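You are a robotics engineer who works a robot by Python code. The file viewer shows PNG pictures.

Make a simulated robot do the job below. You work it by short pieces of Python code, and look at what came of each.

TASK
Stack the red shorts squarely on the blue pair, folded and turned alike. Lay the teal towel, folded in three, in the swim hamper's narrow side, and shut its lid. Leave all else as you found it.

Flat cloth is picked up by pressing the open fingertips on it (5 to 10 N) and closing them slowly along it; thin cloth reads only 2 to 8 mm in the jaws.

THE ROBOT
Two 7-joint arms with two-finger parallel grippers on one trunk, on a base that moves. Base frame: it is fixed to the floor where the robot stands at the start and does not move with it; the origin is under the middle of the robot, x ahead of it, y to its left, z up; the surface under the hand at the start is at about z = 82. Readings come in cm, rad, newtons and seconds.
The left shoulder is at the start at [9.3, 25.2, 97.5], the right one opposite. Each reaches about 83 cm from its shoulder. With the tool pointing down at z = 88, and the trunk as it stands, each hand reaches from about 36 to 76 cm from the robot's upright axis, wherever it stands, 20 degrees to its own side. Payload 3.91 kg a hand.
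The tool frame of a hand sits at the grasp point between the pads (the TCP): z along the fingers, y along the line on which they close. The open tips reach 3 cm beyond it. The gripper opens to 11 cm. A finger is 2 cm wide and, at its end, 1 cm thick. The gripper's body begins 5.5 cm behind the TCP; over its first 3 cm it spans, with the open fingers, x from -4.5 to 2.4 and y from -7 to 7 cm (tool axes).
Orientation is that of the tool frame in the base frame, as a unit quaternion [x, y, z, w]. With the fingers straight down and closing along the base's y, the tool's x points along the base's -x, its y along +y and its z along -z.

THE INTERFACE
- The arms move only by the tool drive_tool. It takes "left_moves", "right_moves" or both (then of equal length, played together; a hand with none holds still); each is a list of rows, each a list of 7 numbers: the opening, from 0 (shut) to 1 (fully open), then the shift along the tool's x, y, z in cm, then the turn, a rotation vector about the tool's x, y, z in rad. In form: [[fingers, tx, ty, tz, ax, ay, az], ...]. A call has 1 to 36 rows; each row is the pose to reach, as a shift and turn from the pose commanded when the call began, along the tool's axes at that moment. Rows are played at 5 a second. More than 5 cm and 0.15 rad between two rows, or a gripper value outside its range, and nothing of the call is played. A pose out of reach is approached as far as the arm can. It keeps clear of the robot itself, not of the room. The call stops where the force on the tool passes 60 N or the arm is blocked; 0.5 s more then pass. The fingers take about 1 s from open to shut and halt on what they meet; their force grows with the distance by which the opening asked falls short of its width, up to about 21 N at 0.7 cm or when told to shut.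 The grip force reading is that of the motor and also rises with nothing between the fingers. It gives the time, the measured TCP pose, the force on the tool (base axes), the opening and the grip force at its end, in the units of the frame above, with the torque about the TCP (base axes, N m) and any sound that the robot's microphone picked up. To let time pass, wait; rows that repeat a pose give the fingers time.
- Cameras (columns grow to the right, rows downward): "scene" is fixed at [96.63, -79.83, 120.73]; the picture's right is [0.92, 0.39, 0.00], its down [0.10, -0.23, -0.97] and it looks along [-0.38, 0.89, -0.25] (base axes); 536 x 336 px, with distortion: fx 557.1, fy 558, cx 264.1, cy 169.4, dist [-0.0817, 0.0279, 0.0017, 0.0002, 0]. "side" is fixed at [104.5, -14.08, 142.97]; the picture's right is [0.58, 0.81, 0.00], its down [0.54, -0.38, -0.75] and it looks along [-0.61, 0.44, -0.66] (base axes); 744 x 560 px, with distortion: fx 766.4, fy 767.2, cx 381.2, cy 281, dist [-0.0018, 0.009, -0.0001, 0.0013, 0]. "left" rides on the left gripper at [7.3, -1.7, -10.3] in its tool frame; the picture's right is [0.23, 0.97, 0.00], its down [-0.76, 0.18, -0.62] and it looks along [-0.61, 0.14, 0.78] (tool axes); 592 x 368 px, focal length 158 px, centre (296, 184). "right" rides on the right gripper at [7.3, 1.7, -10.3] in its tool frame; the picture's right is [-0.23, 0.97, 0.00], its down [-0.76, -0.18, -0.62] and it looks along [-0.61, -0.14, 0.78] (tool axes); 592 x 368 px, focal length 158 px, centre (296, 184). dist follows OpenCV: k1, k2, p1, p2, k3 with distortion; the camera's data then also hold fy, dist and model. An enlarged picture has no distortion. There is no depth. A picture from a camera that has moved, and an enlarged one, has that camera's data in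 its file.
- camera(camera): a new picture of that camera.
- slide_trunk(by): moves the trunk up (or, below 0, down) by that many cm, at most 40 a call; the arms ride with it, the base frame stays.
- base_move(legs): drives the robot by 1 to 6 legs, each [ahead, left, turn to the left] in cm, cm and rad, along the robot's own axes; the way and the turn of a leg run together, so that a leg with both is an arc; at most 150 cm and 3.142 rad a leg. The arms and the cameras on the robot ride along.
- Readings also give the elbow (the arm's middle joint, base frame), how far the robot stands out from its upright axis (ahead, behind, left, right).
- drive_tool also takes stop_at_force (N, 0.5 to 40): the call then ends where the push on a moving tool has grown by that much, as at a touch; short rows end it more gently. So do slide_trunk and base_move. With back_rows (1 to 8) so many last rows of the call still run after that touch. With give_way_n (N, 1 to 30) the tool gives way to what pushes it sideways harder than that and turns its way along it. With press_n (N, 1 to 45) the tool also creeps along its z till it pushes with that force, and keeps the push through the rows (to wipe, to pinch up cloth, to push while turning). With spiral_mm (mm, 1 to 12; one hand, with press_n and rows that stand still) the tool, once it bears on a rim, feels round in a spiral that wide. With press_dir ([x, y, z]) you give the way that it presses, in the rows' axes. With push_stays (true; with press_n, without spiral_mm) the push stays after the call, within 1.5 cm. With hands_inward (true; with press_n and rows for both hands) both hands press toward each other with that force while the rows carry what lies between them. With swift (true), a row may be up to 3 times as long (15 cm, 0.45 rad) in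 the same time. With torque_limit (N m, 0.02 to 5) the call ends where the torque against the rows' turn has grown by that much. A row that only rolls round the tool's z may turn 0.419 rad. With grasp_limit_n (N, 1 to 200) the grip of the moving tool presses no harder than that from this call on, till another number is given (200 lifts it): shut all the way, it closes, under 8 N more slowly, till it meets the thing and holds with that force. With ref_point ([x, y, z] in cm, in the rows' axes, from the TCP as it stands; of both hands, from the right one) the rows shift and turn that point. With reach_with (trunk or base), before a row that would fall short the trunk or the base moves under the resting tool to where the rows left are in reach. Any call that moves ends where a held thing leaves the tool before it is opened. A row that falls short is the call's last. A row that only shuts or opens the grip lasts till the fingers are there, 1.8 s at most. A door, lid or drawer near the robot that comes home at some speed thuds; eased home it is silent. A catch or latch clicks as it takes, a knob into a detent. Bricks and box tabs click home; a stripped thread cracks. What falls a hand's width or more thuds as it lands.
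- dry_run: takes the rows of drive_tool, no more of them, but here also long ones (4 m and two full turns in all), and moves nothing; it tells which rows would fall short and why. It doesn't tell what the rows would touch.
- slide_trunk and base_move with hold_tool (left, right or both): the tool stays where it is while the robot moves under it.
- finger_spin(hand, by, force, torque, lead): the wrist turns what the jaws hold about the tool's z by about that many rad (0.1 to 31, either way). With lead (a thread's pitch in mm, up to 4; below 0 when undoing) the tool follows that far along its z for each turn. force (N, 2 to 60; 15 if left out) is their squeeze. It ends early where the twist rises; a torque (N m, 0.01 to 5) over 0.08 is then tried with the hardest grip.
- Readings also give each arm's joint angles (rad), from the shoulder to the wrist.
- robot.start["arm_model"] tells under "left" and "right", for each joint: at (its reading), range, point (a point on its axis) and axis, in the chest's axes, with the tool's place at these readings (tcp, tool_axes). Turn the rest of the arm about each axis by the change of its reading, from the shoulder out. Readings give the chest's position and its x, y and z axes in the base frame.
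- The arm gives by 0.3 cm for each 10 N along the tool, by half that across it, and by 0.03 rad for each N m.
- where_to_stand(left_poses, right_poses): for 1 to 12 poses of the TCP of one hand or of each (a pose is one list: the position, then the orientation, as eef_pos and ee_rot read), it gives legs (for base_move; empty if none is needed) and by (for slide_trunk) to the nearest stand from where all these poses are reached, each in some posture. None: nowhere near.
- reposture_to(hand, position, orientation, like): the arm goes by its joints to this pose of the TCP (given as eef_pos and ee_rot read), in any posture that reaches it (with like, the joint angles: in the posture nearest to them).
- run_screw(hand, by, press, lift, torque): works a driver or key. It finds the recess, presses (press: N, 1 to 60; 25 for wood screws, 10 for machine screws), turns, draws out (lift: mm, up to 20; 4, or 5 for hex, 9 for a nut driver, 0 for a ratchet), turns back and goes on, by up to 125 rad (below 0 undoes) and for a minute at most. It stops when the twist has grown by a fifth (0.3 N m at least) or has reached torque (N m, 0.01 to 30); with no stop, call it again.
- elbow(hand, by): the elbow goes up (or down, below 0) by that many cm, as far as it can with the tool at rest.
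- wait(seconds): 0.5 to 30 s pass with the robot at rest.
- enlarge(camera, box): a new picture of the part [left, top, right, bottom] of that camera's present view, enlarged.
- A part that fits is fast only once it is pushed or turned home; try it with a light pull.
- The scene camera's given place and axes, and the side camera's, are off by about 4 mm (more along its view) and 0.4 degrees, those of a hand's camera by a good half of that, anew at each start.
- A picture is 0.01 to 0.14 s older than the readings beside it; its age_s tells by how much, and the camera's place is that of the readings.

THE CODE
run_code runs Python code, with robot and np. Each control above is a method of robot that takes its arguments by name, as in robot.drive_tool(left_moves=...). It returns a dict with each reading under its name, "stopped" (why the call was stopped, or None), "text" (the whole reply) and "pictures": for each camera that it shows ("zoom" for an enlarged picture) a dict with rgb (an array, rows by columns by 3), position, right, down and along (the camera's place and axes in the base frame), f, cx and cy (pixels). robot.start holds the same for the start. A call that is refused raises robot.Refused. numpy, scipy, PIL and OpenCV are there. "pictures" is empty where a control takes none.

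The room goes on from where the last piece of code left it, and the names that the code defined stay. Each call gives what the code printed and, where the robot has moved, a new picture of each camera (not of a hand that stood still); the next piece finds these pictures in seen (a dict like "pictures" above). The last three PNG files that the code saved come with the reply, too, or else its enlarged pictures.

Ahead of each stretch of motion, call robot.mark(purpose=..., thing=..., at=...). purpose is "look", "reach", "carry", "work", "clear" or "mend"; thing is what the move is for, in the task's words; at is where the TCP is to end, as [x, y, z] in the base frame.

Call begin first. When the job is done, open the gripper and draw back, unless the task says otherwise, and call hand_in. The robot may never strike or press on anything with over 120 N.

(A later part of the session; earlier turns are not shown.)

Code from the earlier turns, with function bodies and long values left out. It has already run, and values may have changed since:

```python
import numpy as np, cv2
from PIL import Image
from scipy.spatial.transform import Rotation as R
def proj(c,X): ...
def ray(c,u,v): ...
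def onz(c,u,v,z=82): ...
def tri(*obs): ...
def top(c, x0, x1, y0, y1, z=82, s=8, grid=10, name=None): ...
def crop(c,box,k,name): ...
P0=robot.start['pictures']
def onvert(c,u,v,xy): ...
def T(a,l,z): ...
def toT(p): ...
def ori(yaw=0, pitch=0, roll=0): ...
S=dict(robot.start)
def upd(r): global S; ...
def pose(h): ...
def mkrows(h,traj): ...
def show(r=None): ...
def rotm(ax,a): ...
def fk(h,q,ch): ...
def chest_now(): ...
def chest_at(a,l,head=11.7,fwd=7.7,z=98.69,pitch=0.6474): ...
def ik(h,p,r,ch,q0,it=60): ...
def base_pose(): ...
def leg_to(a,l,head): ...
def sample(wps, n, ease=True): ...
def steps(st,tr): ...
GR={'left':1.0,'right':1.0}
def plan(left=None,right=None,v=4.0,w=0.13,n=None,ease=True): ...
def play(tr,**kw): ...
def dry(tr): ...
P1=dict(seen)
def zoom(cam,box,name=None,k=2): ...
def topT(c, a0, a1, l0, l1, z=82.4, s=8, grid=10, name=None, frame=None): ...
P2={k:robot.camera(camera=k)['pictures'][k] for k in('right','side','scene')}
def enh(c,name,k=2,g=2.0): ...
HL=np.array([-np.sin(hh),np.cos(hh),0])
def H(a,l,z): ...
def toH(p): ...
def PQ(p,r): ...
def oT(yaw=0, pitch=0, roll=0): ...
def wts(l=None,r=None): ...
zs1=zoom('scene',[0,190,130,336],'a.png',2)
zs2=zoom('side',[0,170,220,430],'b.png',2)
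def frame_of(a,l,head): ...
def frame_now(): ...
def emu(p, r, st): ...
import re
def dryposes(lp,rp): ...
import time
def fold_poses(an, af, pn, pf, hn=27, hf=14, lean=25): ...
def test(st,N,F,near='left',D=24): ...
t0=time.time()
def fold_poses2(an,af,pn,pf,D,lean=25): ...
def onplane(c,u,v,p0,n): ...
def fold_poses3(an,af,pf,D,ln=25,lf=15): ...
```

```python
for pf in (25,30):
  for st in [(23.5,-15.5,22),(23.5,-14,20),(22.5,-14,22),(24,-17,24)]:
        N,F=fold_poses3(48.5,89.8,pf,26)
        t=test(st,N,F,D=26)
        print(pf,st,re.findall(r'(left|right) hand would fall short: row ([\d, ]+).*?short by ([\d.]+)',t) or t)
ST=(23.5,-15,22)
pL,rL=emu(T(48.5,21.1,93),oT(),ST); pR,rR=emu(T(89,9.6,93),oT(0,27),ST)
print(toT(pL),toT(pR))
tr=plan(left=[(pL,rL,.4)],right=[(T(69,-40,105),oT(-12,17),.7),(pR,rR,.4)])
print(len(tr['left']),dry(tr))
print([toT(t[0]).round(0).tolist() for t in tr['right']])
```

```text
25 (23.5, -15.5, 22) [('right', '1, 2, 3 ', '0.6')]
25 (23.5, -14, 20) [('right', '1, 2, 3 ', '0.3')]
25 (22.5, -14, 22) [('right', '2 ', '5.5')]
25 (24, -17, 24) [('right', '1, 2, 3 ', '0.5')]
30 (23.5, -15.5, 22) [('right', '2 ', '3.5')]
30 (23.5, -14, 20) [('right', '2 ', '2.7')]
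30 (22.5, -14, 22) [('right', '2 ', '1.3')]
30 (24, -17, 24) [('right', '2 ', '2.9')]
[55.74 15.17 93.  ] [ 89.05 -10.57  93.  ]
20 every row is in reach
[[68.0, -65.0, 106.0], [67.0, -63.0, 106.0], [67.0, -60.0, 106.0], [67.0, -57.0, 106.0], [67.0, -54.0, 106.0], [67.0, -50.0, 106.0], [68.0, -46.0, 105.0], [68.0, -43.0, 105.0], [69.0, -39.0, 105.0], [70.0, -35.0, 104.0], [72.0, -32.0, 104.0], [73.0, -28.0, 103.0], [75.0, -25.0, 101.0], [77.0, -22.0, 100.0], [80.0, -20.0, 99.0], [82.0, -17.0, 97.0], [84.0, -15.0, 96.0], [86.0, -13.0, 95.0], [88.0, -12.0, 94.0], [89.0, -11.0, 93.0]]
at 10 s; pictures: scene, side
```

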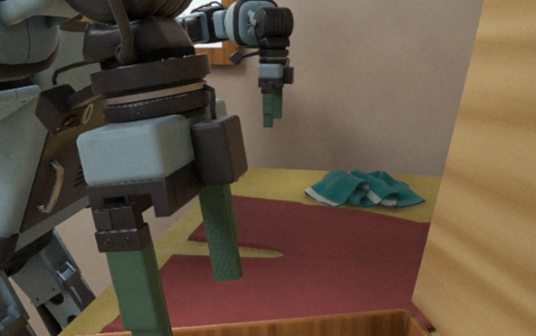

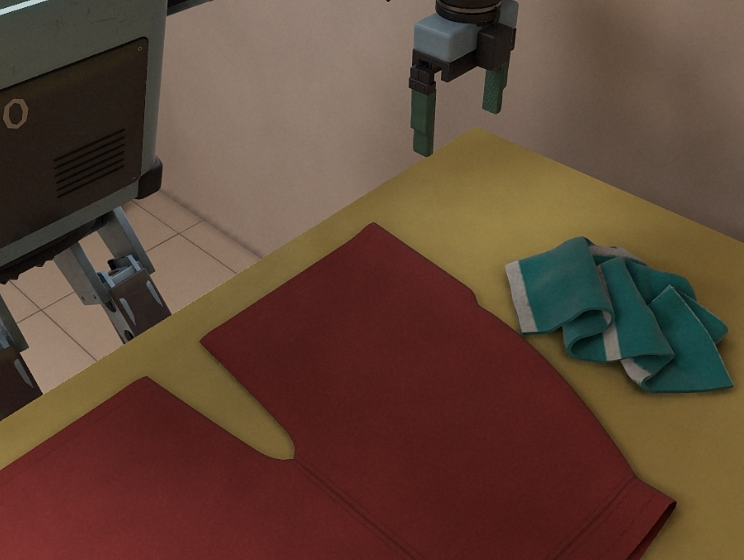

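```python
C=-8.9
def fold4(st,th,pf,D=26,an=48.5,af=89.5,ln=25,lf=15):
    rn,rf=27.9,16.4
    ac=af+(D/2)/np.tan(np.radians(th/2)); dn=(ac-an)*np.tan(np.radians(th/2))
    hn=np.sqrt(rn**2-dn**2)-1; hf=np.sqrt(rf**2-(D/2)**2)-1
    c,s=np.cos(np.radians(th)),np.sin(np.radians(th)); da,dl=st[0]-ac,st[1]-C
    st2=(ac+c*da-s*dl,C+s*da+c*dl,st[2]+th)
    def E(a,l,z,y,p,r,s_): return emu(T(a,l,z),oT(y,p,r),s_)
    N=[E(an,21.1,92,0,0,0,st),E(an,21.1,85.3,0,0,0,st),E(an,(19+C+dn)/2,85+hn/2,-th/4,0,0,st),E(an,C+dn,85+hn,-th/2,0,5,st),E(an,(-37+C-dn)/2,85+hn/2,th/4,0,ln*.7,st2),E(an,-37,86,0,0,ln,st2)]
    F=[E(af,9.6,92,0,pf,0,st),E(af,9.6,85.0,0,pf,0,st),E(af,6,85+hf/2,-th/4,pf,0,st),E(af,C+D/2,85+hf,-th/2,pf,5,st),E(af,-23.5,85+hf/2,th/4,pf,lf*.6,st2),E(af,-25.5,86,0,pf,lf,st2)]
    sh=chest_now()[0]+chest_now()[1]@np.array([2,-25.2,0]); d=np.linalg.norm(F[1][0]-F[1][1].apply([0,0,19])-sh)
    t=dryposes(N,F)
    return np.round(st2,1).tolist(),round(hn,1),round(d,1),re.findall(r'(left|right) hand would fall short: row ([\d, ]+).*?short by ([\d.]+)',t) or t
for th in (10,14):
  for st in [(22,-8,24),(22,-10,28),(23,-7,20),(23,-9,24),(21,-6,24),(22,-4,20),(24,-5,18)]:
    print(th,st,fold4(st,th,27))
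```

```text
10 (22, -8, 24) ([25.1, -45.5, 34.0], np.float64(21.4), np.float64(60.3), 'every row is in reach')
10 (22, -10, 28) ([25.5, -47.5, 38.0], np.float64(21.4), np.float64(59.9), 'every row is in reach')
10 (23, -7, 20) ([25.9, -44.4, 30.0], np.float64(21.4), np.float64(60.7), 'every row is in reach')
10 (23, -9, 24) ([26.3, -46.3, 34.0], np.float64(21.4), np.float64(60.3), 'every row is in reach')
10 (21, -6, 24) ([23.8, -43.7, 34.0], np.float64(21.4), np.float64(59.8), 'every row is in reach')
10 (22, -4, 20) ([24.4, -41.6, 30.0], np.float64(21.4), np.float64(59.6), [('left', '6 ', '0.8')])
10 (24, -5, 18) ([26.6, -42.2, 28.0], np.float64(21.4), np.float64(59.5), 'every row is in reach')
14 (22, -8, 24) ([26.9, -50.0, 38.0], np.float64(20.3), np.float64(60.3), 'every row is in reach')
14 (22, -10, 28) ([27.4, -51.9, 42.0], np.float64(20.3), np.float64(59.9), 'every row is in reach')
14 (23, -7, 20) ([27.7, -48.8, 34.0], np.float64(20.3), np.float64(60.7), 'every row is in reach')
14 (23, -9, 24) ([28.1, -50.7, 38.0], np.float64(20.3), np.float64(60.3), 'every row is in reach')
14 (21, -6, 24) ([25.5, -48.3, 38.0], np.float64(20.3), np.float64(59.8), 'every row is in reach')
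14 (22, -4, 20) ([26.0, -46.1, 34.0], np.float64(20.3), np.float64(59.6), 'every row is in reach')
14 (24, -5, 18) ([28.1, -46.6, 32.0], np.float64(20.3), np.float64(59.5), 'every row is in reach')
at 10 s; pictures: scene, side
```

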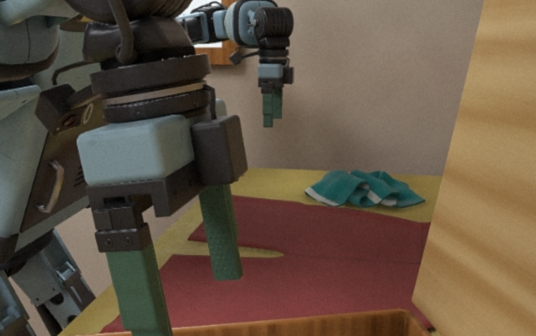

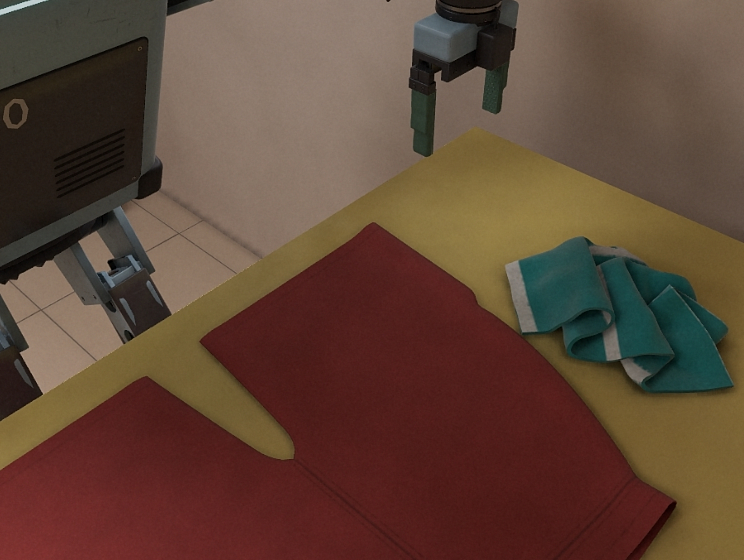

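```python
ST=(22,-6,22)
print(fold4(ST,10,27))
pL,rL=emu(T(48.5,21.1,93),oT(),ST); pR,rR=emu(T(87.5,9.6,93),oT(0,27),ST)
print(toT(pL),toT(pR))
tr=plan(left=[(pL,rL,.4)],right=[(T(69,-42,105),oT(-12,17),.7),(pR,rR,.4)])
d=dry(tr); print(len(tr['left']),d)
if d.startswith('every'):
    robot.mark(purpose='reach',thing='red shorts',at=[float(x) for x in T(89.5,9.6,85.3)])
    r=play(tr)
    if not r['stopped']:
        r=upd(robot.base_move(legs=[leg_to(ST[0],ST[1],11.7+ST[2])])); show(r)
```

```text
([24.8, -43.6, 32.0], np.float64(21.4), np.float64(60.0), 'every row is in reach')
[53.78  6.25 93.  ] [ 85.71 -18.93  93.  ]
17 every row is in reach
t 14.0 stopped None base [20.54, -4.98, 0.207] chest [23.76, -4.05, 118.09]
  left [51.47, 16.94, 93.02] T [53.84  6.15 93.02] F [0.0, 0.0, 0.1] gap 4.45 gf 0.0 q [2.15, 0.691, -1.955, 2.299, -1.648, 1.279, -1.927] elb [43.1, 45.2, 121.12]
  right [88.0, -1.18, 93.36] T [ 85.93 -19.    93.36] F [0.6, -0.2, 0.3] gap 4.55 gf 0.0 q [2.054, 0.19, -1.96, 1.154, 1.312, -1.171, 1.473] elb [64.0, -25.0, 118.91]
   err left [ 0.07 -0.09  0.02] 0.007
   err right [ 0.24 -0.03  0.36] 0.007
t 15.8 stopped None base [22.52, -1.54, 0.579] chest [25.47, 0.66, 118.08]
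  left [43.57, 30.29, 93.01] T [48.81 20.83 93.01] F [0.2, 0.1, 0.0] gap 4.45 gf 0.1 q [2.15, 0.693, -1.955, 2.3, -1.649, 1.281, -1.927] elb [25.49, 53.6, 121.0]
  right [84.29, 26.71, 93.33] T [87.96  9.06 93.33] F [0.3, 0.1, 0.1] gap 4.55 gf 0.2 q [2.054, 0.19, -1.96, 1.154, 1.311, -1.169, 1.475] elb [70.49, -4.31, 118.8]
at 16 s; pictures: scene, right, left, side
```

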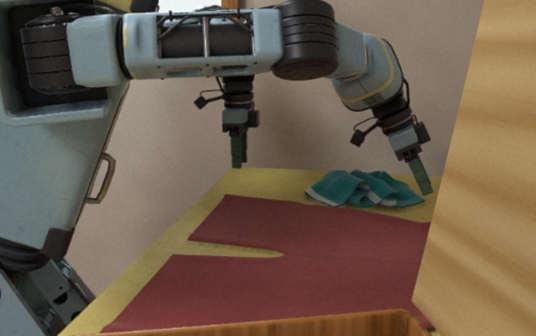

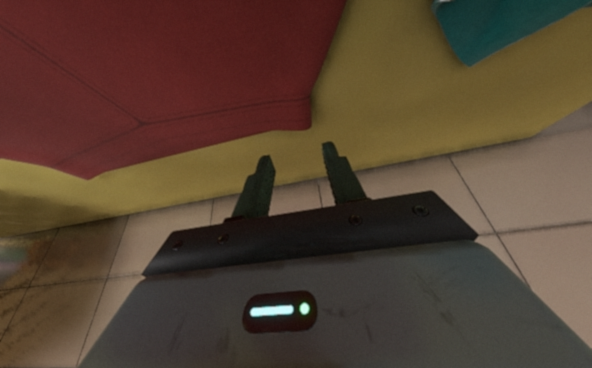

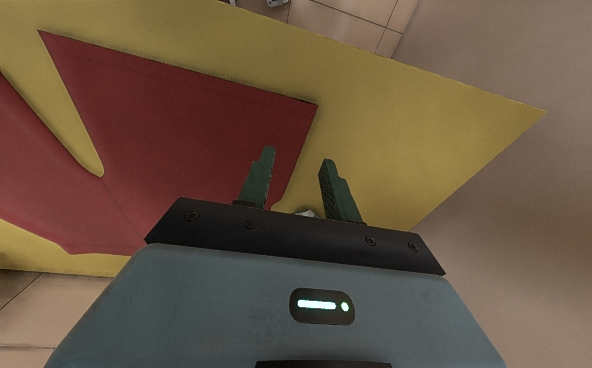

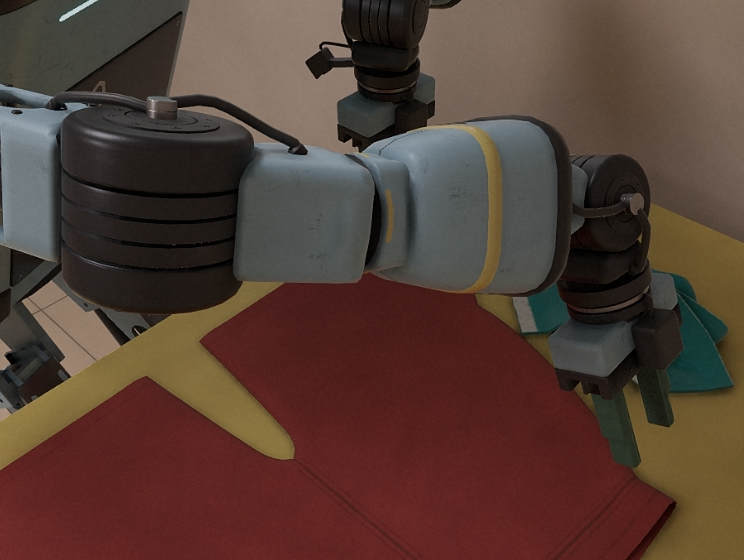

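```python
P3={k:robot.camera(camera=k)['pictures'][k] for k in('left','right','side','scene')}
zl=zoom('left',[240,70,370,220]); zr=zoom('right',[250,40,380,160])
a=topT(zl,40,62,12,32,z=82.8,s=25,grid=2); b=topT(zr,76,98,2,22,z=83.0,s=25,grid=2)
Image.fromarray(np.clip(np.hstack([a,b])*1.4,0,255).astype(np.uint8)).save('a.png')
print(tri((P3['left'],318,104),(P2['side'],374,222),(P3['scene'],226,194.5)),tri((P3['right'],311,129),(P3['side'],676,504)))
print(tri((P3['left'],546,112),(P2['side'],476,127),(P3['scene'],233,166.5),(P1['left'],504,42),(P0['left'],452,94)))
print(tri((P3['left'],546,112),(P1['left'],504,42),(P0['left'],452,94)))
```

```text
(array([39.62, 31.26, 83.04]), [0.04, 0.3, 0.33]) (array([88.94, 29.41, 83.64]), [0.44, 0.44])
(array([28.5 , 58.24, 82.42]), [0.34, 0.46, 0.15, 0.37, 0.04])
(array([28.31, 59.22, 81.41]), [0.14, 0.12, 0.12])
at 16 s; pictures: a.png
```

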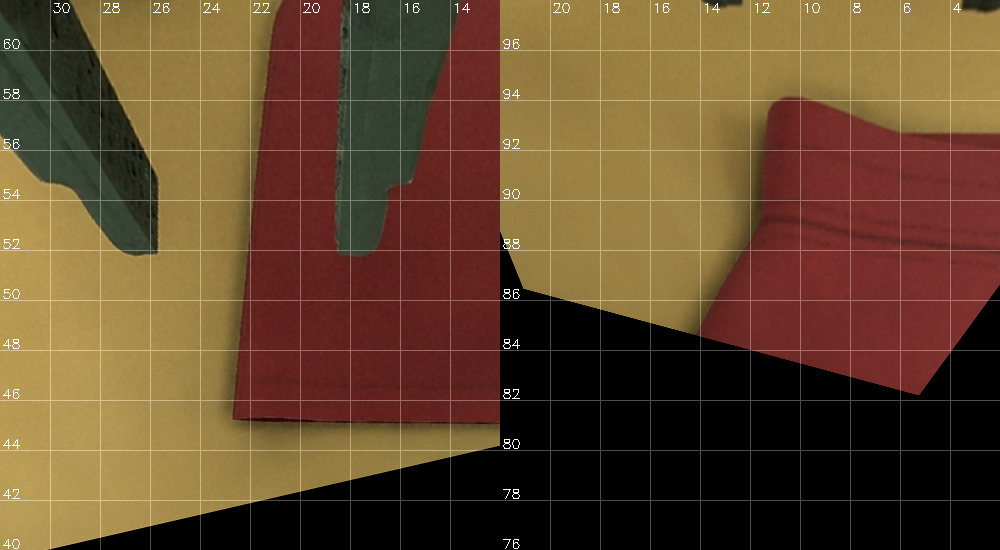

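```python
tr=plan(left=[(T(48.5,21.1,86.0),oT(),.4)],right=[(T(88.9,10.0,86.1),oT(0,27),.4)],v=2.2)
print(len(tr['left']),dry(tr))
r=play(tr)
def still(hs,n): return {h:[(*pose(h),GR[h])]*n for h in hs}
r=upd(robot.drive_tool(left_moves=[[.4,0,0,0,0,0,0]]*4,right_moves=[[.4,0,0,0,0,0,0]]*4,press_n=7)); show(r); print(r['text'][:300])
```

```text
5 every row is in reach
t 17.3 stopped None base [22.52, -1.54, 0.579] chest [25.47, 0.64, 118.09]
  left [43.17, 30.49, 85.94] T [48.46 21.1  85.94] F [0.0, 0.0, 0.0] gap 4.45 gf 0.1 q [1.997, 0.672, -2.039, 2.243, -1.85, 1.208, -1.902] elb [26.28, 53.51, 116.6]
  right [85.04, 27.79, 86.14] T [88.91  9.97 86.14] F [0.2, 0.1, 0.3] gap 4.55 gf 0.1 q [1.899, 0.103, -1.967, 0.951, 1.25, -1.082, 1.421] elb [69.01, -1.79, 113.7]
   err left [-0.04 -0.01 -0.06] 0.004
   err right [ 0.01 -0.03  0.04] 0.006
t 18.4 stopped None base [22.52, -1.54, 0.579] chest [25.42, 0.59, 118.1]
  left [43.18, 30.47, 85.09] T [48.46 21.08 85.09] F [0.1, 0.2, 0.3] gap 4.45 gf 0.1 q [1.977, 0.667, -2.047, 2.229, -1.873, 1.199, -1.901] elb [26.39, 53.4, 116.1]
  right [85.28, 27.89, 85.64] T [89.16 10.02 85.64] F [-1.5, -0.7, 6.2] gap 4.56 gf 0.9 q [1.881, 0.089, -1.963, 0.913, 1.248, -1.077, 1.401] elb [68.71, -1.49, 113.2]
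t: 18.4
left_eef_pos: [43.18, 30.47, 85.09]
left_ee_rot: [-0.1, 0.995, 0.0, 0.001]
left_wrist_force: [0.1, 0.2, 0.3]
left_mean force: [0.05, 0.13, 0.2]
left_moment: [-0.03, 0.02, 0.0]
left_finger_gap: 4.45
left_grip_force: 0.1
left_joint angles: [1.977, 0.667, -2.047, 2.229, -1.873, 1.199, -1.901]
l
at 18 s; pictures: scene, right, left, side
```

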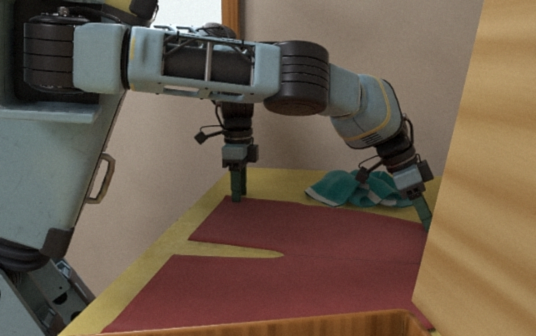

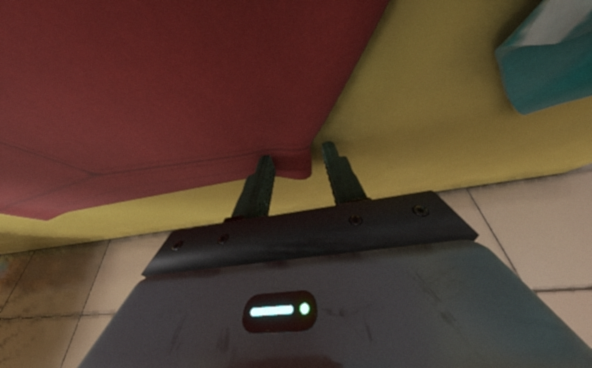

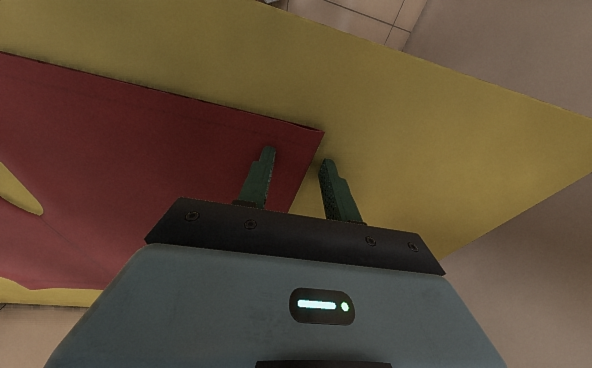

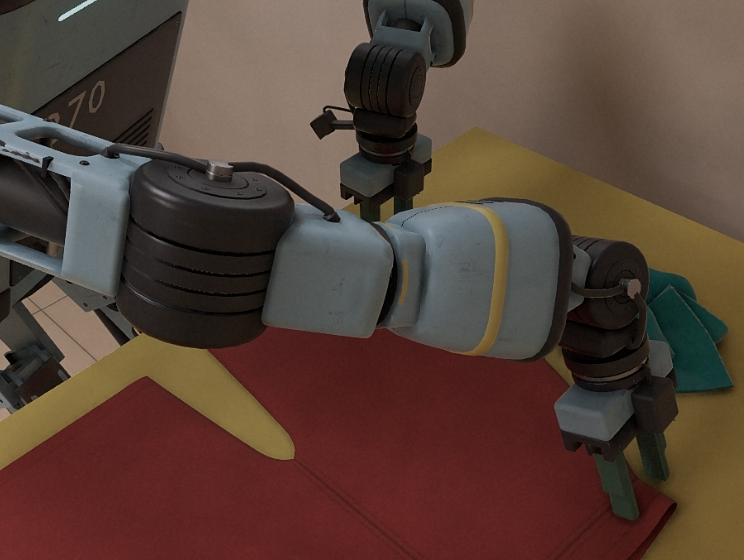

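```python
def pinch_rows(g0,side,pre=4,step=.4,keep=1.0,gend=.4):
    rows=[[g0/11,0,0,0,0,0,0]]*pre
    gs=list(np.arange(g0-step,1.15,-step))+[.6,0,0,0]
    for g in gs: rows.append([float(g/11),0,float(side*keep*(g0-max(g,gend))/2),0,0,0,0])
    return rows
r=upd(robot.drive_tool(left_moves=pinch_rows(4.4,-1),right_moves=pinch_rows(4.4,-1),press_n=7)); show(r); GR['left']=GR['right']=0
zl=zoom('left',[240,90,370,220],'a.png'); zr=zoom('right',[240,100,370,220],'b.png')
```

```text
t 21.8 stopped None base [22.52, -1.54, 0.579] chest [25.4, 0.6, 118.1]
  left [43.6, 28.52, 84.95] T [48.48 19.09 84.95] F [-0.5, 1.4, 8.8] gap 0.6 gf 2.6 q [1.957, 0.611, -2.03, 2.231, -1.89, 1.213, -1.833] elb [28.09, 52.6, 115.5]
  right [85.71, 26.13, 85.71] T [89.23  8.21 85.71] F [-1.0, 1.7, 6.2] gap 0.9 gf 9.4 q [1.897, 0.161, -1.963, 1.012, 1.22, -1.068, 1.431] elb [69.99, -3.5, 113.59]
at 22 s; pictures: scene, right, left, side, a.png, b.png
```

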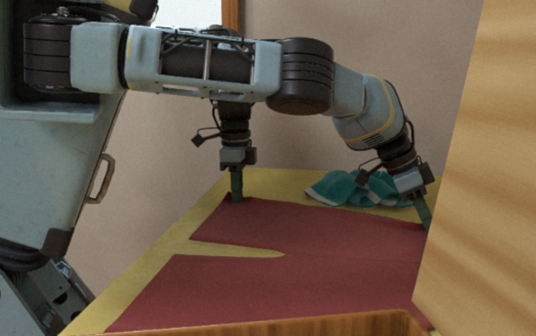

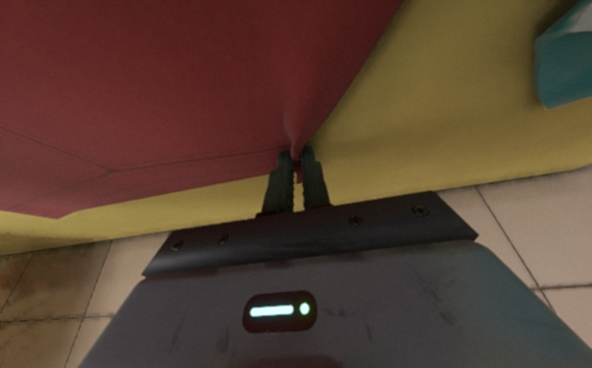

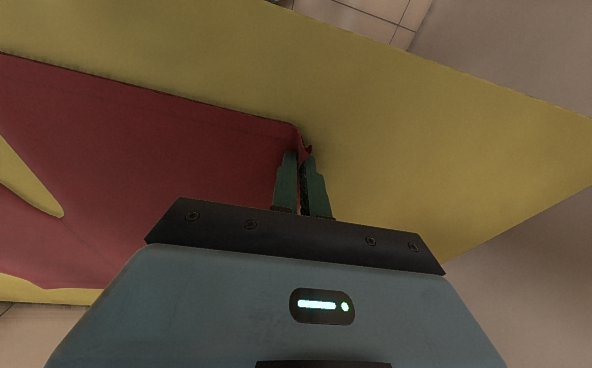

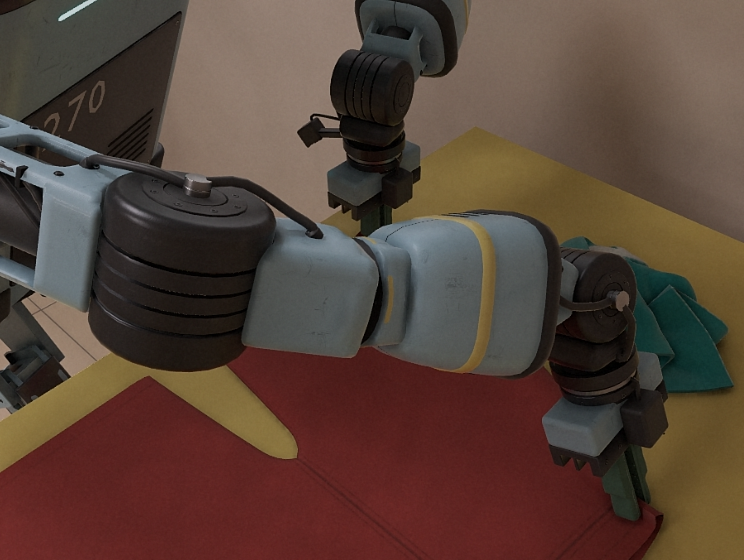

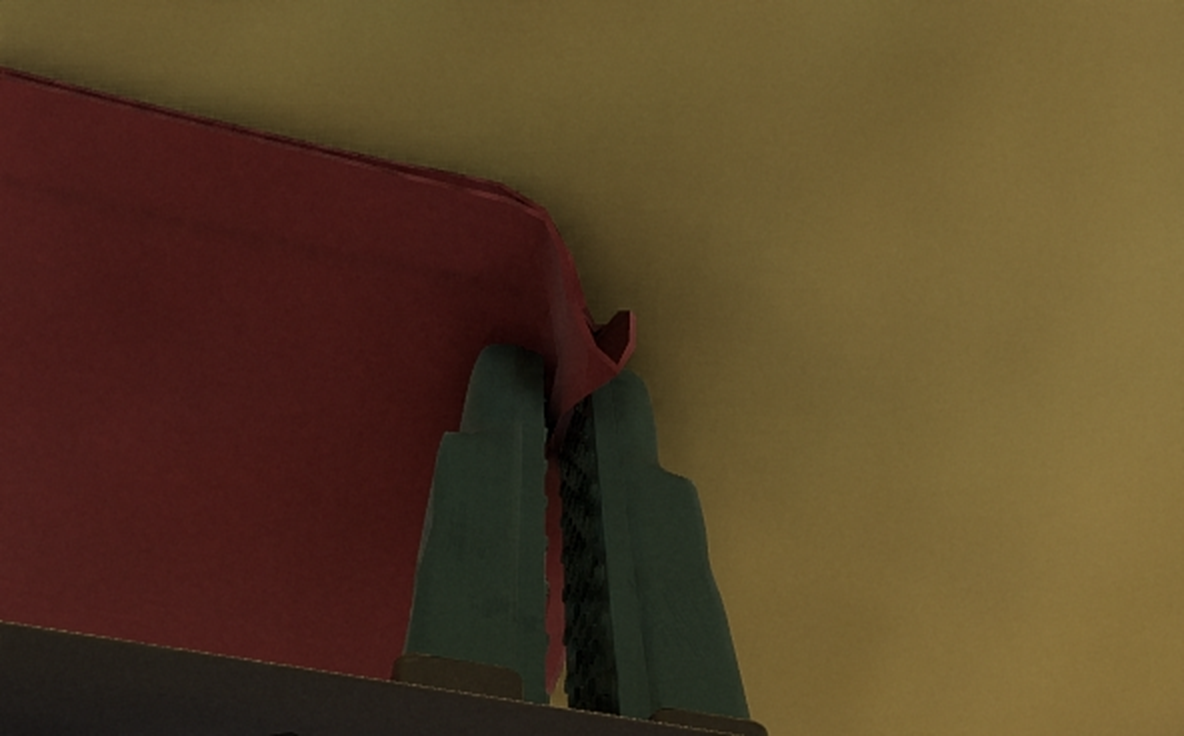

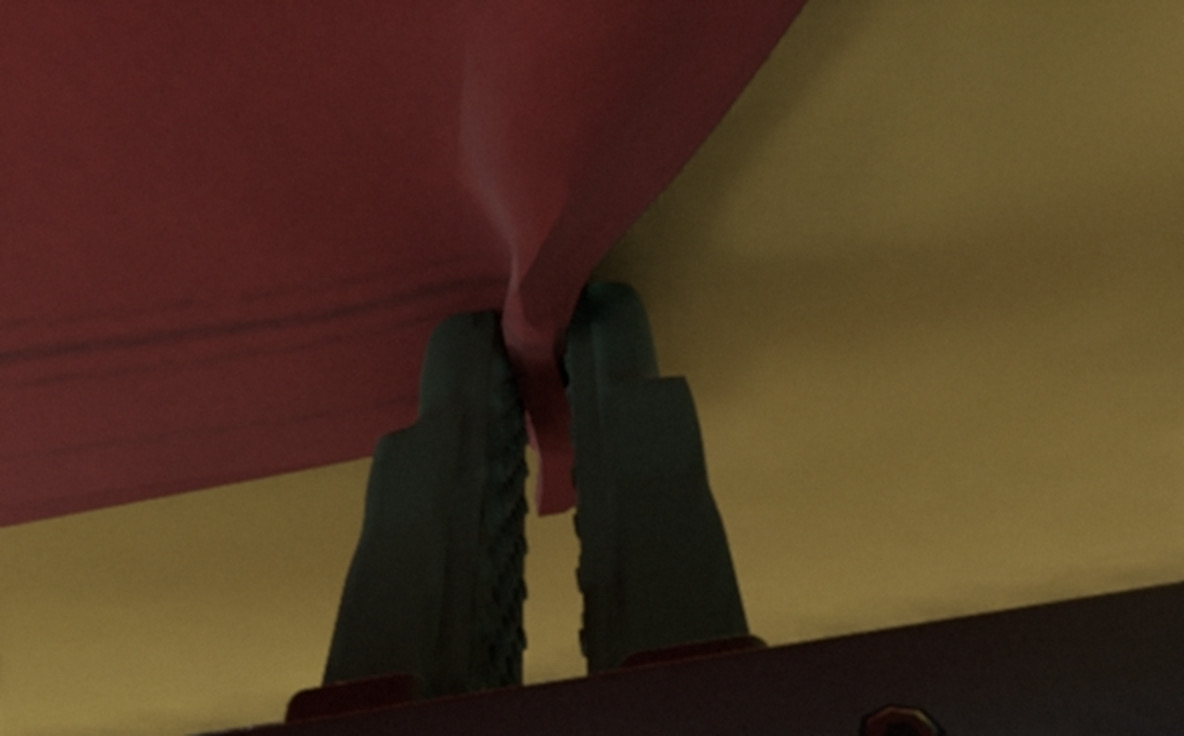

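```python
print(r['text'][:1200])
r=upd(robot.wait(seconds=0.5)); show(r)
```

```text
t: 21.8
left_eef_pos: [43.6, 28.52, 84.95]
left_ee_rot: [-0.102, 0.995, 0.0, 0.004]
left_wrist_force: [-0.5, 1.4, 8.8]
left_mean force: [0.13, 1.52, 6.99]
left_moment: [0.04, -0.07, 0.01]
left_finger_gap: 0.6
left_grip_force: 2.6
left_joint angles: [1.957, 0.611, -2.03, 2.231, -1.89, 1.213, -1.833]
left_elbow: [28.09, 52.6, 115.5]
right_eef_pos: [85.71, 26.13, 85.71]
right_ee_rot: [-0.1, 0.967, 0.024, 0.233]
right_wrist_force: [-1.0, 1.7, 6.2]
right_mean force: [-1.11, 1.67, 6.91]
right_moment: [0.01, 0.05, 0.01]
right_finger_gap: 0.9
right_grip_force: 9.4
right_joint angles: [1.897, 0.161, -1.963, 1.012, 1.22, -1.068, 1.431]
right_elbow: [69.99, -3.5, 113.59]
left joints allow a turn about the tool's z of: [1.222, -5.236]
right joints allow a turn about the tool's z of: [1.571, -4.363]
trunk travel left (down, up): [-43.3, 8.1]
robot x, y, heading: [22.52, -1.54, 0.579]
stands out: [70.0, 28.0, 50.0, 36.0]
chest position: [25.4, 0.6, 118.1]
chest axes: [[0.7703, 0.504, -0.3906], [-0.5476, 0.8367, -0.0003], [0.3267, 0.2141, 0.9206]]
t 22.3 stopped None base [22.52, -1.54, 0.579] chest [25.4, 0.6, 118.1]
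  left [43.6, 28.52, 84.95] T [48.48 19.09 84.95] F [0.1, 1.2, 7.8] gap 0.6 gf 3.1 q [1.957, 0.611, -2.03, 2.231, -1.89, 1.213, -1.833] elb [28.09, 52.6, 115.5]
  right [85.71, 26.12, 85.7] T [89.23  8.2  85.7 ] F [-1.1, 1.7, 6.7] gap 0.9 gf 9.6 q [1.895, 0.161, -1.963, 1.012, 1.22, -1.068, 1.431] elb [69.99, -3.5, 113.59]
at 22 s; pictures: scene, side
```

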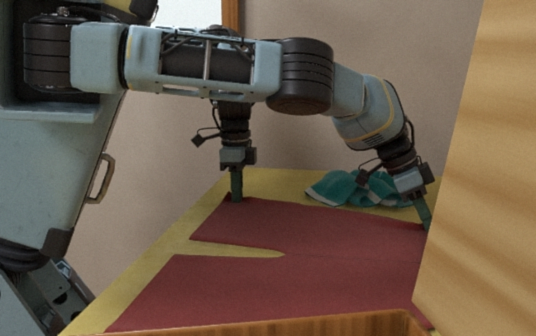

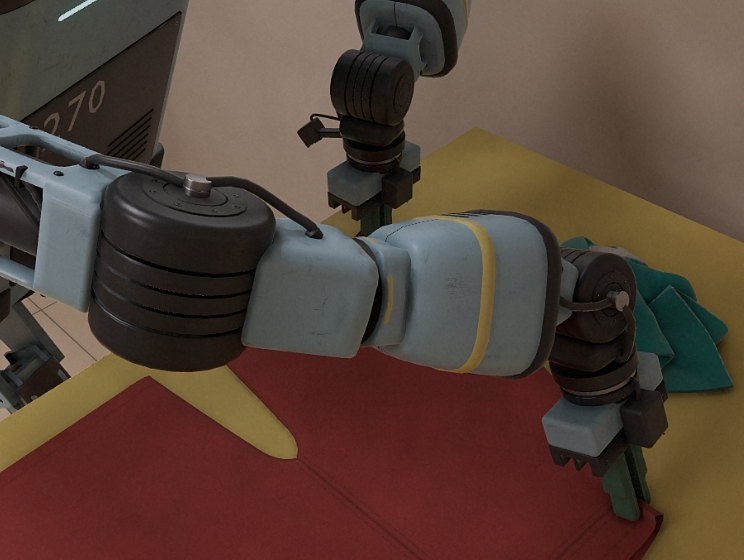

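```python
r=upd(robot.drive_tool(left_moves=[[0,0,0,0,0,0,0]],right_moves=[[0,0,0,0,0,0,0]])); show(r)
```

```text
t 22.6 stopped None base [22.52, -1.54, 0.579] chest [25.4, 0.6, 118.1]
  left [43.6, 28.52, 84.95] T [48.48 19.09 84.95] F [-0.1, 1.1, 7.8] gap 0.6 gf 2.5 q [1.957, 0.611, -2.03, 2.231, -1.89, 1.213, -1.833] elb [28.09, 52.6, 115.5]
  right [85.71, 26.12, 85.7] T [89.23  8.2  85.7 ] F [-1.2, 1.6, 6.7] gap 0.9 gf 9.7 q [1.895, 0.161, -1.963, 1.012, 1.22, -1.068, 1.431] elb [69.99, -3.5, 113.59]
at 23 s; pictures: scene, side
```

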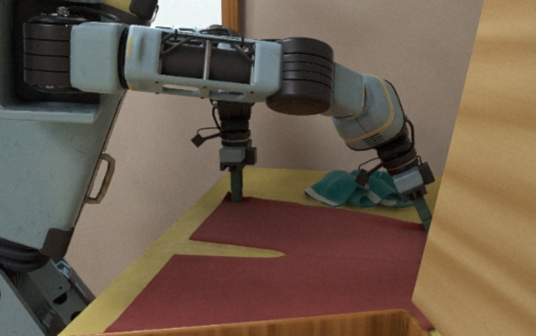

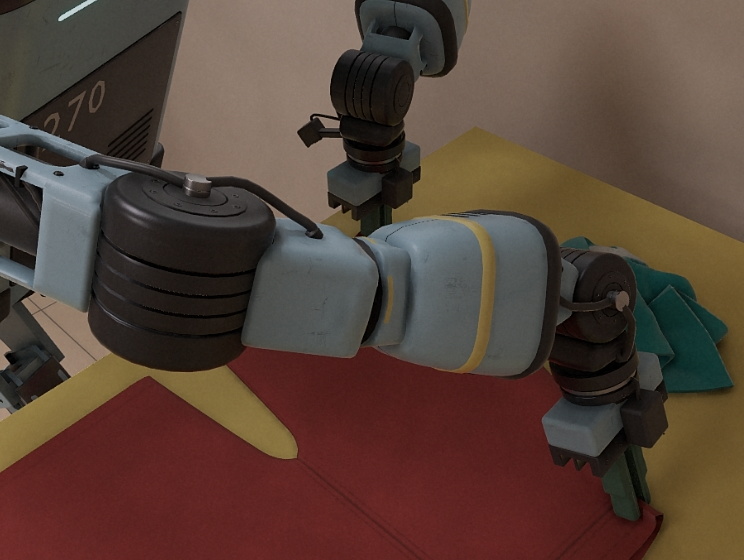

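```python
robot.mark(purpose='work',thing='red shorts',at=[float(x) for x in T(48.5,-37,86)])
tr=plan(left=[(T(48.5,18.2,89.0),oT(),0)],right=[(T(89.2,7.7,88.5),oT(0,27),0)],v=1.6)
r=play(tr)
zl=zoom('left',[200,60,400,220],'a.png'); zr=zoom('right',[200,60,400,220],'b.png')
```

```text
t 23.9 stopped None base [22.52, -1.54, 0.579] chest [25.51, 0.63, 118.08]
  left [43.9, 27.6, 88.76] T [48.58 18.12 88.76] F [0.7, 0.2, 0.0] gap 0.27 gf 20.3 q [2.021, 0.597, -1.963, 2.267, -1.773, 1.274, -1.824] elb [28.59, 52.39, 117.61]
  right [85.92, 25.41, 88.1] T [89.29  7.46 88.1 ] F [-0.6, 0.2, -0.2] gap 0.9 gf 10.2 q [1.939, 0.204, -1.944, 1.086, 1.229, -1.11, 1.433] elb [70.7, -4.69, 115.12]
   err left [ 0.1  -0.06 -0.24] 0.011
   err right [ 0.13 -0.22 -0.4 ] 0.004
at 24 s; pictures: scene, right, left, side, a.png, b.png
```

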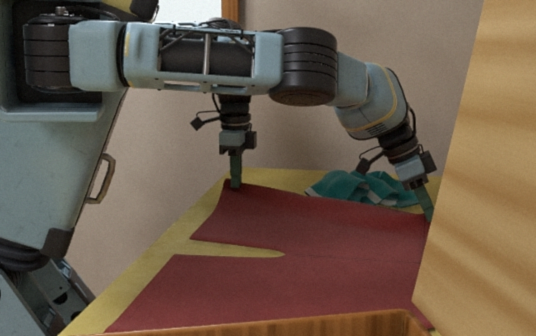

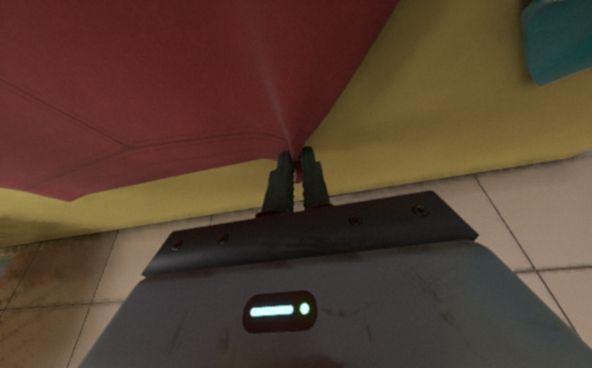

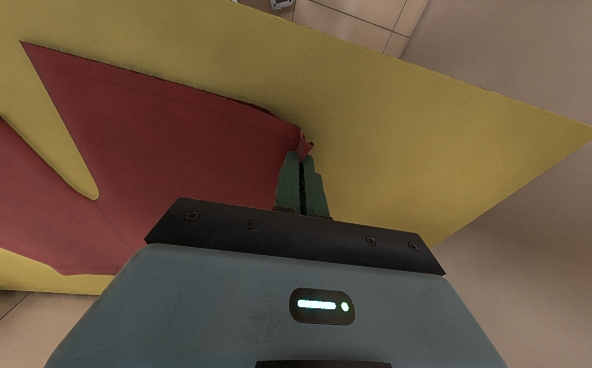

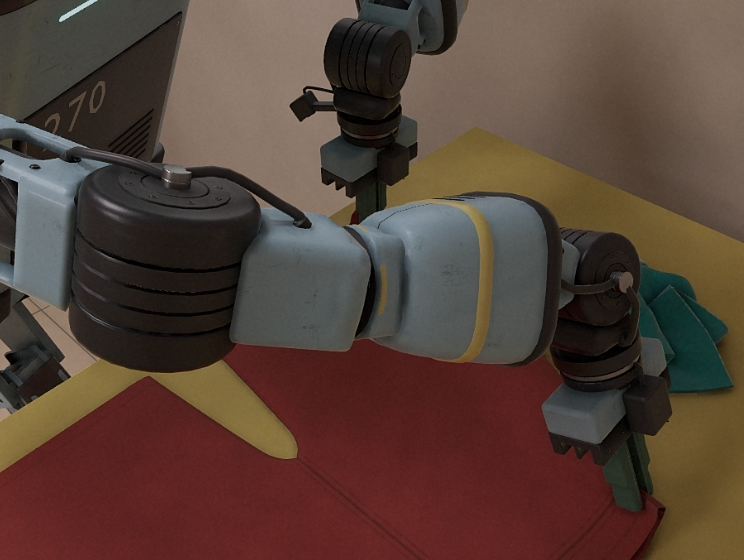

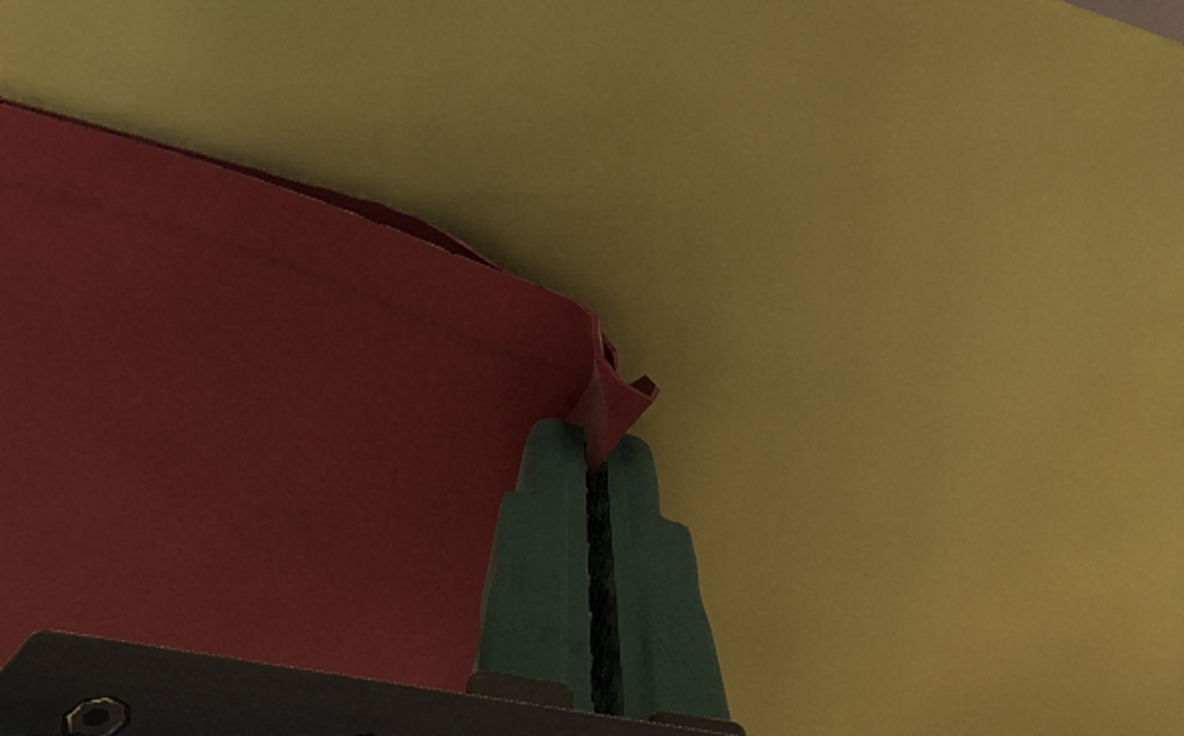

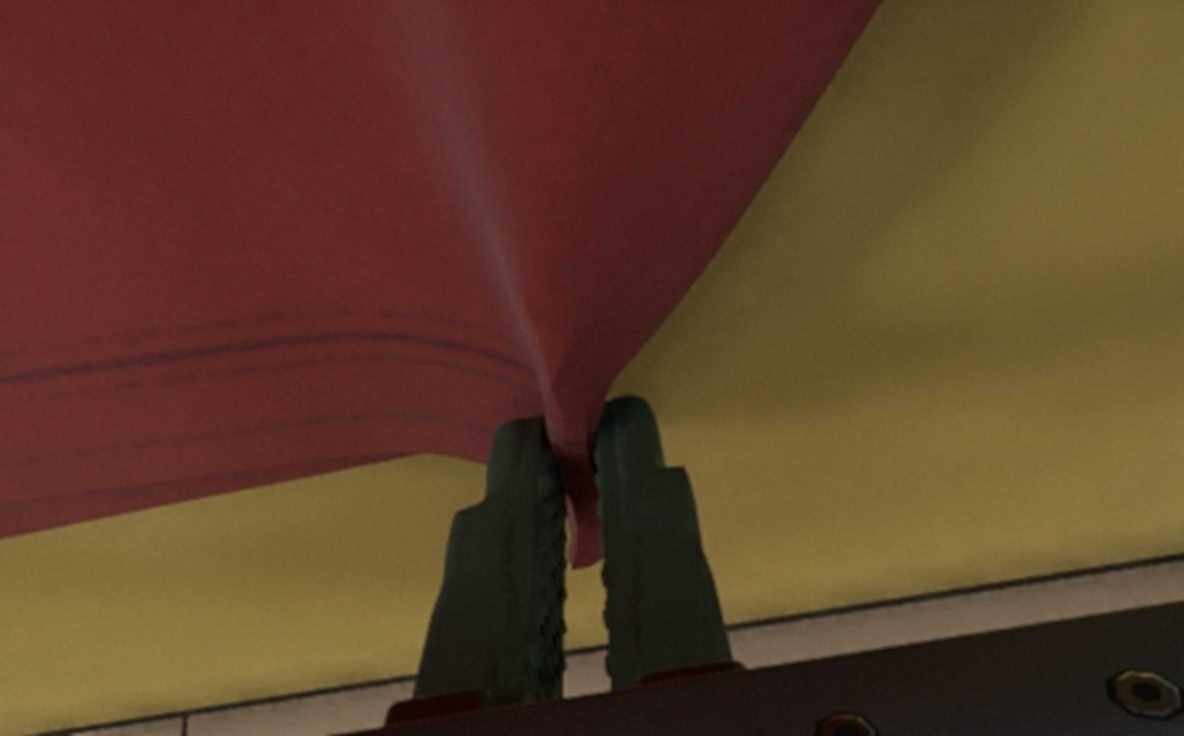

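```python
tr=plan(left=[(T(48.8,13.5,98),oT(-2.5,0,2),0),(T(49.4,7.7,105.8),oT(-5,0,5),0)],right=[(T(89.2,6.0,91.8),oT(-2.5,27,2),0),(T(89.0,4.1,94.6),oT(-5,27,5),0)],v=3)
print(len(tr['left']),dry(tr))
r=play(tr)
def lid_dist(p):
    h=toH(p); e=np.array([np.sin(np.radians(9)),0,np.cos(np.radians(9))]); d=h-np.array([35.7,0,93.7])
    s=np.clip(d@e,0,36); q=np.array([35.7,np.clip(h[1],-62,.6),93.7])+s*e
    return float(np.linalg.norm(h-q))
def arm_clear(h,q,ch):
    P,Rm,pts,_=fk(h,q,ch); segs=[pts[3]+(pts[5]-pts[3])*t for t in np.linspace(0,1,11)]
    return round(min(lid_dist(p) for p in segs),1),toT(pts[3]),toT(pts[5])
def chest_for(st):
    p1,r1=frame_of(*st); p0,r0=frame_now(); q=r1*r0.inv(); c=chest_now()
    return p1+q.apply(c[0]-p0),q.as_matrix()@c[1]
def stand_now():
    x,y,h=base_pose(); t=toT([x,y,0]); return (t[0],t[1],np.degrees(h)-11.7)
st=stand_now(); th=10; ac=89.0+13/np.tan(np.radians(5)); c_,s_=np.cos(np.radians(th)),np.sin(np.radians(th)); da,dl=st[0]-ac,st[1]-C
st2=(ac+c_*da-s_*dl,C+s_*da+c_*dl,st[2]+th); print(st,st2)
ch2=chest_for(st2); q=np.array(S['right_joint angles'])
print('after base',arm_clear('right',q,ch2),toT(fk('right',q,ch2)[0]),toT(fk('left',S['left_joint angles'],ch2)[0]))
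for pf,lf in((27,15),(40,15),(40,0)):
    qq,e,_=ik('right',T(88.5,-25.5,86),oT(0,pf,lf),ch2,q); print(pf,lf,e,arm_clear('right',qq,ch2))
```

```text
9 every row is in reach
t 26.4 stopped None base [22.52, -1.54, 0.579] chest [25.51, 0.62, 118.07]
  left [46.71, 17.61, 105.86] T [ 49.31   7.77 105.86] F [0.5, -0.1, -0.8] gap 0.27 gf 20.9 q [2.328, 0.267, -1.62, 2.178, -1.278, 1.503, -1.724] elb [35.9, 44.6, 128.6]
  right [86.32, 22.01, 94.54] T [88.99  4.05 94.54] F [0.0, -0.2, -0.5] gap 0.88 gf 9.6 q [2.07, 0.37, -1.916, 1.326, 1.25, -1.159, 1.571] elb [72.8, -9.81, 119.3]
   err left [-0.1   0.05  0.06] 0.003
   err right [ 0.   -0.05 -0.06] 0.003
(np.float64(21.74), np.float64(-6.07), np.float64(21.474256338074664)) (np.float64(24.52783249927157), np.float64(-43.595071278011886), np.float64(31.474256338074664))
after base (9.7, array([ 74.51, -53.34, 119.37]), array([ 80.53, -24.12, 111.47])) [ 88.99 -21.87  94.61] [ 49.25 -25.16 105.82]
27 15 0.00037090127195674394 (7.7, array([ 75.37, -57.69, 114.96]), array([ 79.87, -29.88, 102.35]))
40 15 0.0002570770158831499 (9.6, array([ 75.15, -56.3 , 114.9 ]), array([ 76.29, -29.27, 100.05]))
40 0 0.0036693760098337304 (10.7, array([ 74.24, -52.28, 115.76]), array([ 76.28, -25.51, 100.55]))
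at 26 s; pictures: scene, right, left, side
```

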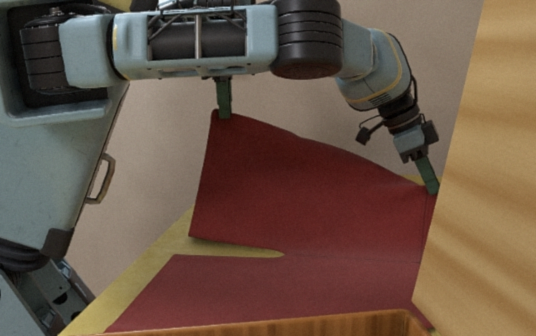

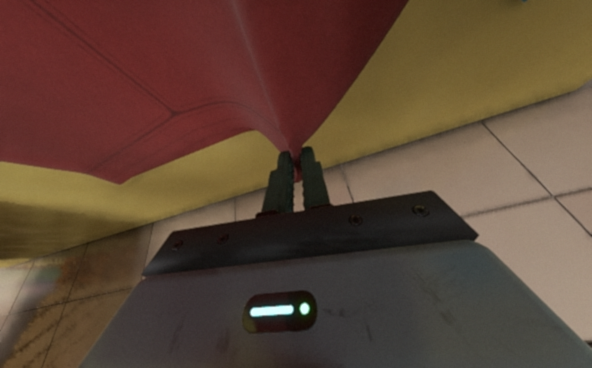

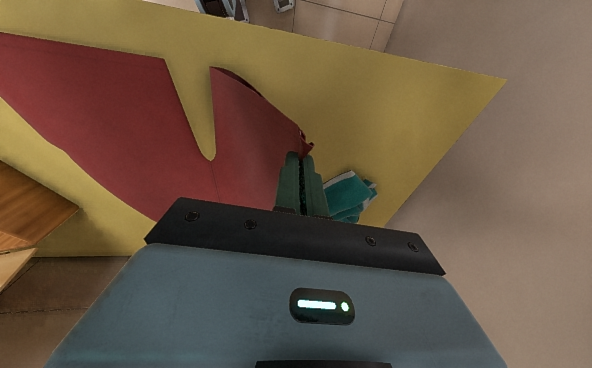

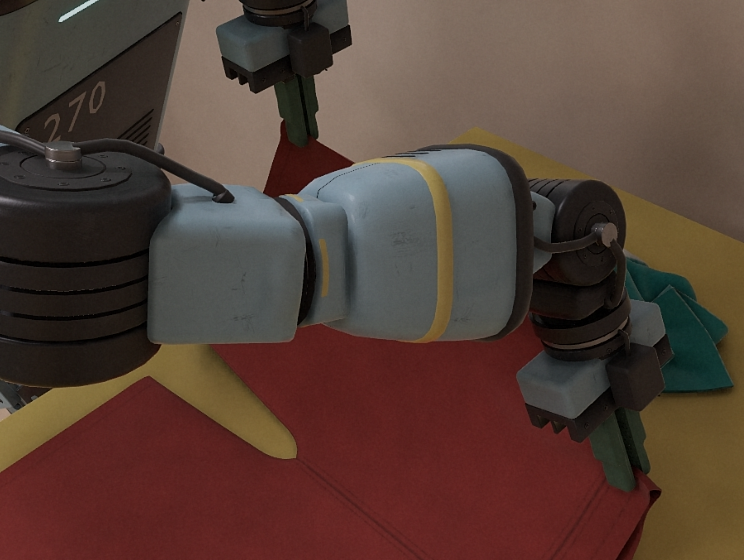

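```python
lg=leg_to(st2[0]-0.2,st2[1]+0.3,11.7+st2[2]); print(lg)
r=upd(robot.base_move(legs=[lg])); show(r)
print(arm_clear('right',S['right_joint angles'],chest_now()))
```

```text
[-14.294150228742334, -34.51470455379436, 0.17453292519943298]
t 30.9 stopped None base [32.61, -37.92, 0.753] chest [35.54, -35.5, 118.09]
  left [53.46, -15.06, 105.8] T [ 49.3  -25.59 105.8 ] F [0.2, 0.2, -0.9] gap 0.27 gf 20.8 q [2.327, 0.269, -1.62, 2.18, -1.279, 1.503, -1.726] elb [38.08, 9.61, 128.5]
  right [91.71, -3.89, 94.5] T [ 89.02 -22.41  94.5 ] F [-0.1, 0.0, -0.2] gap 0.88 gf 9.7 q [2.068, 0.37, -1.918, 1.325, 1.25, -1.159, 1.571] elb [83.88, -37.59, 119.3]
(9.6, array([ 74.52, -53.85, 119.32]), array([ 80.6 , -24.67, 111.33]))
at 31 s; pictures: scene, right, left, side
```

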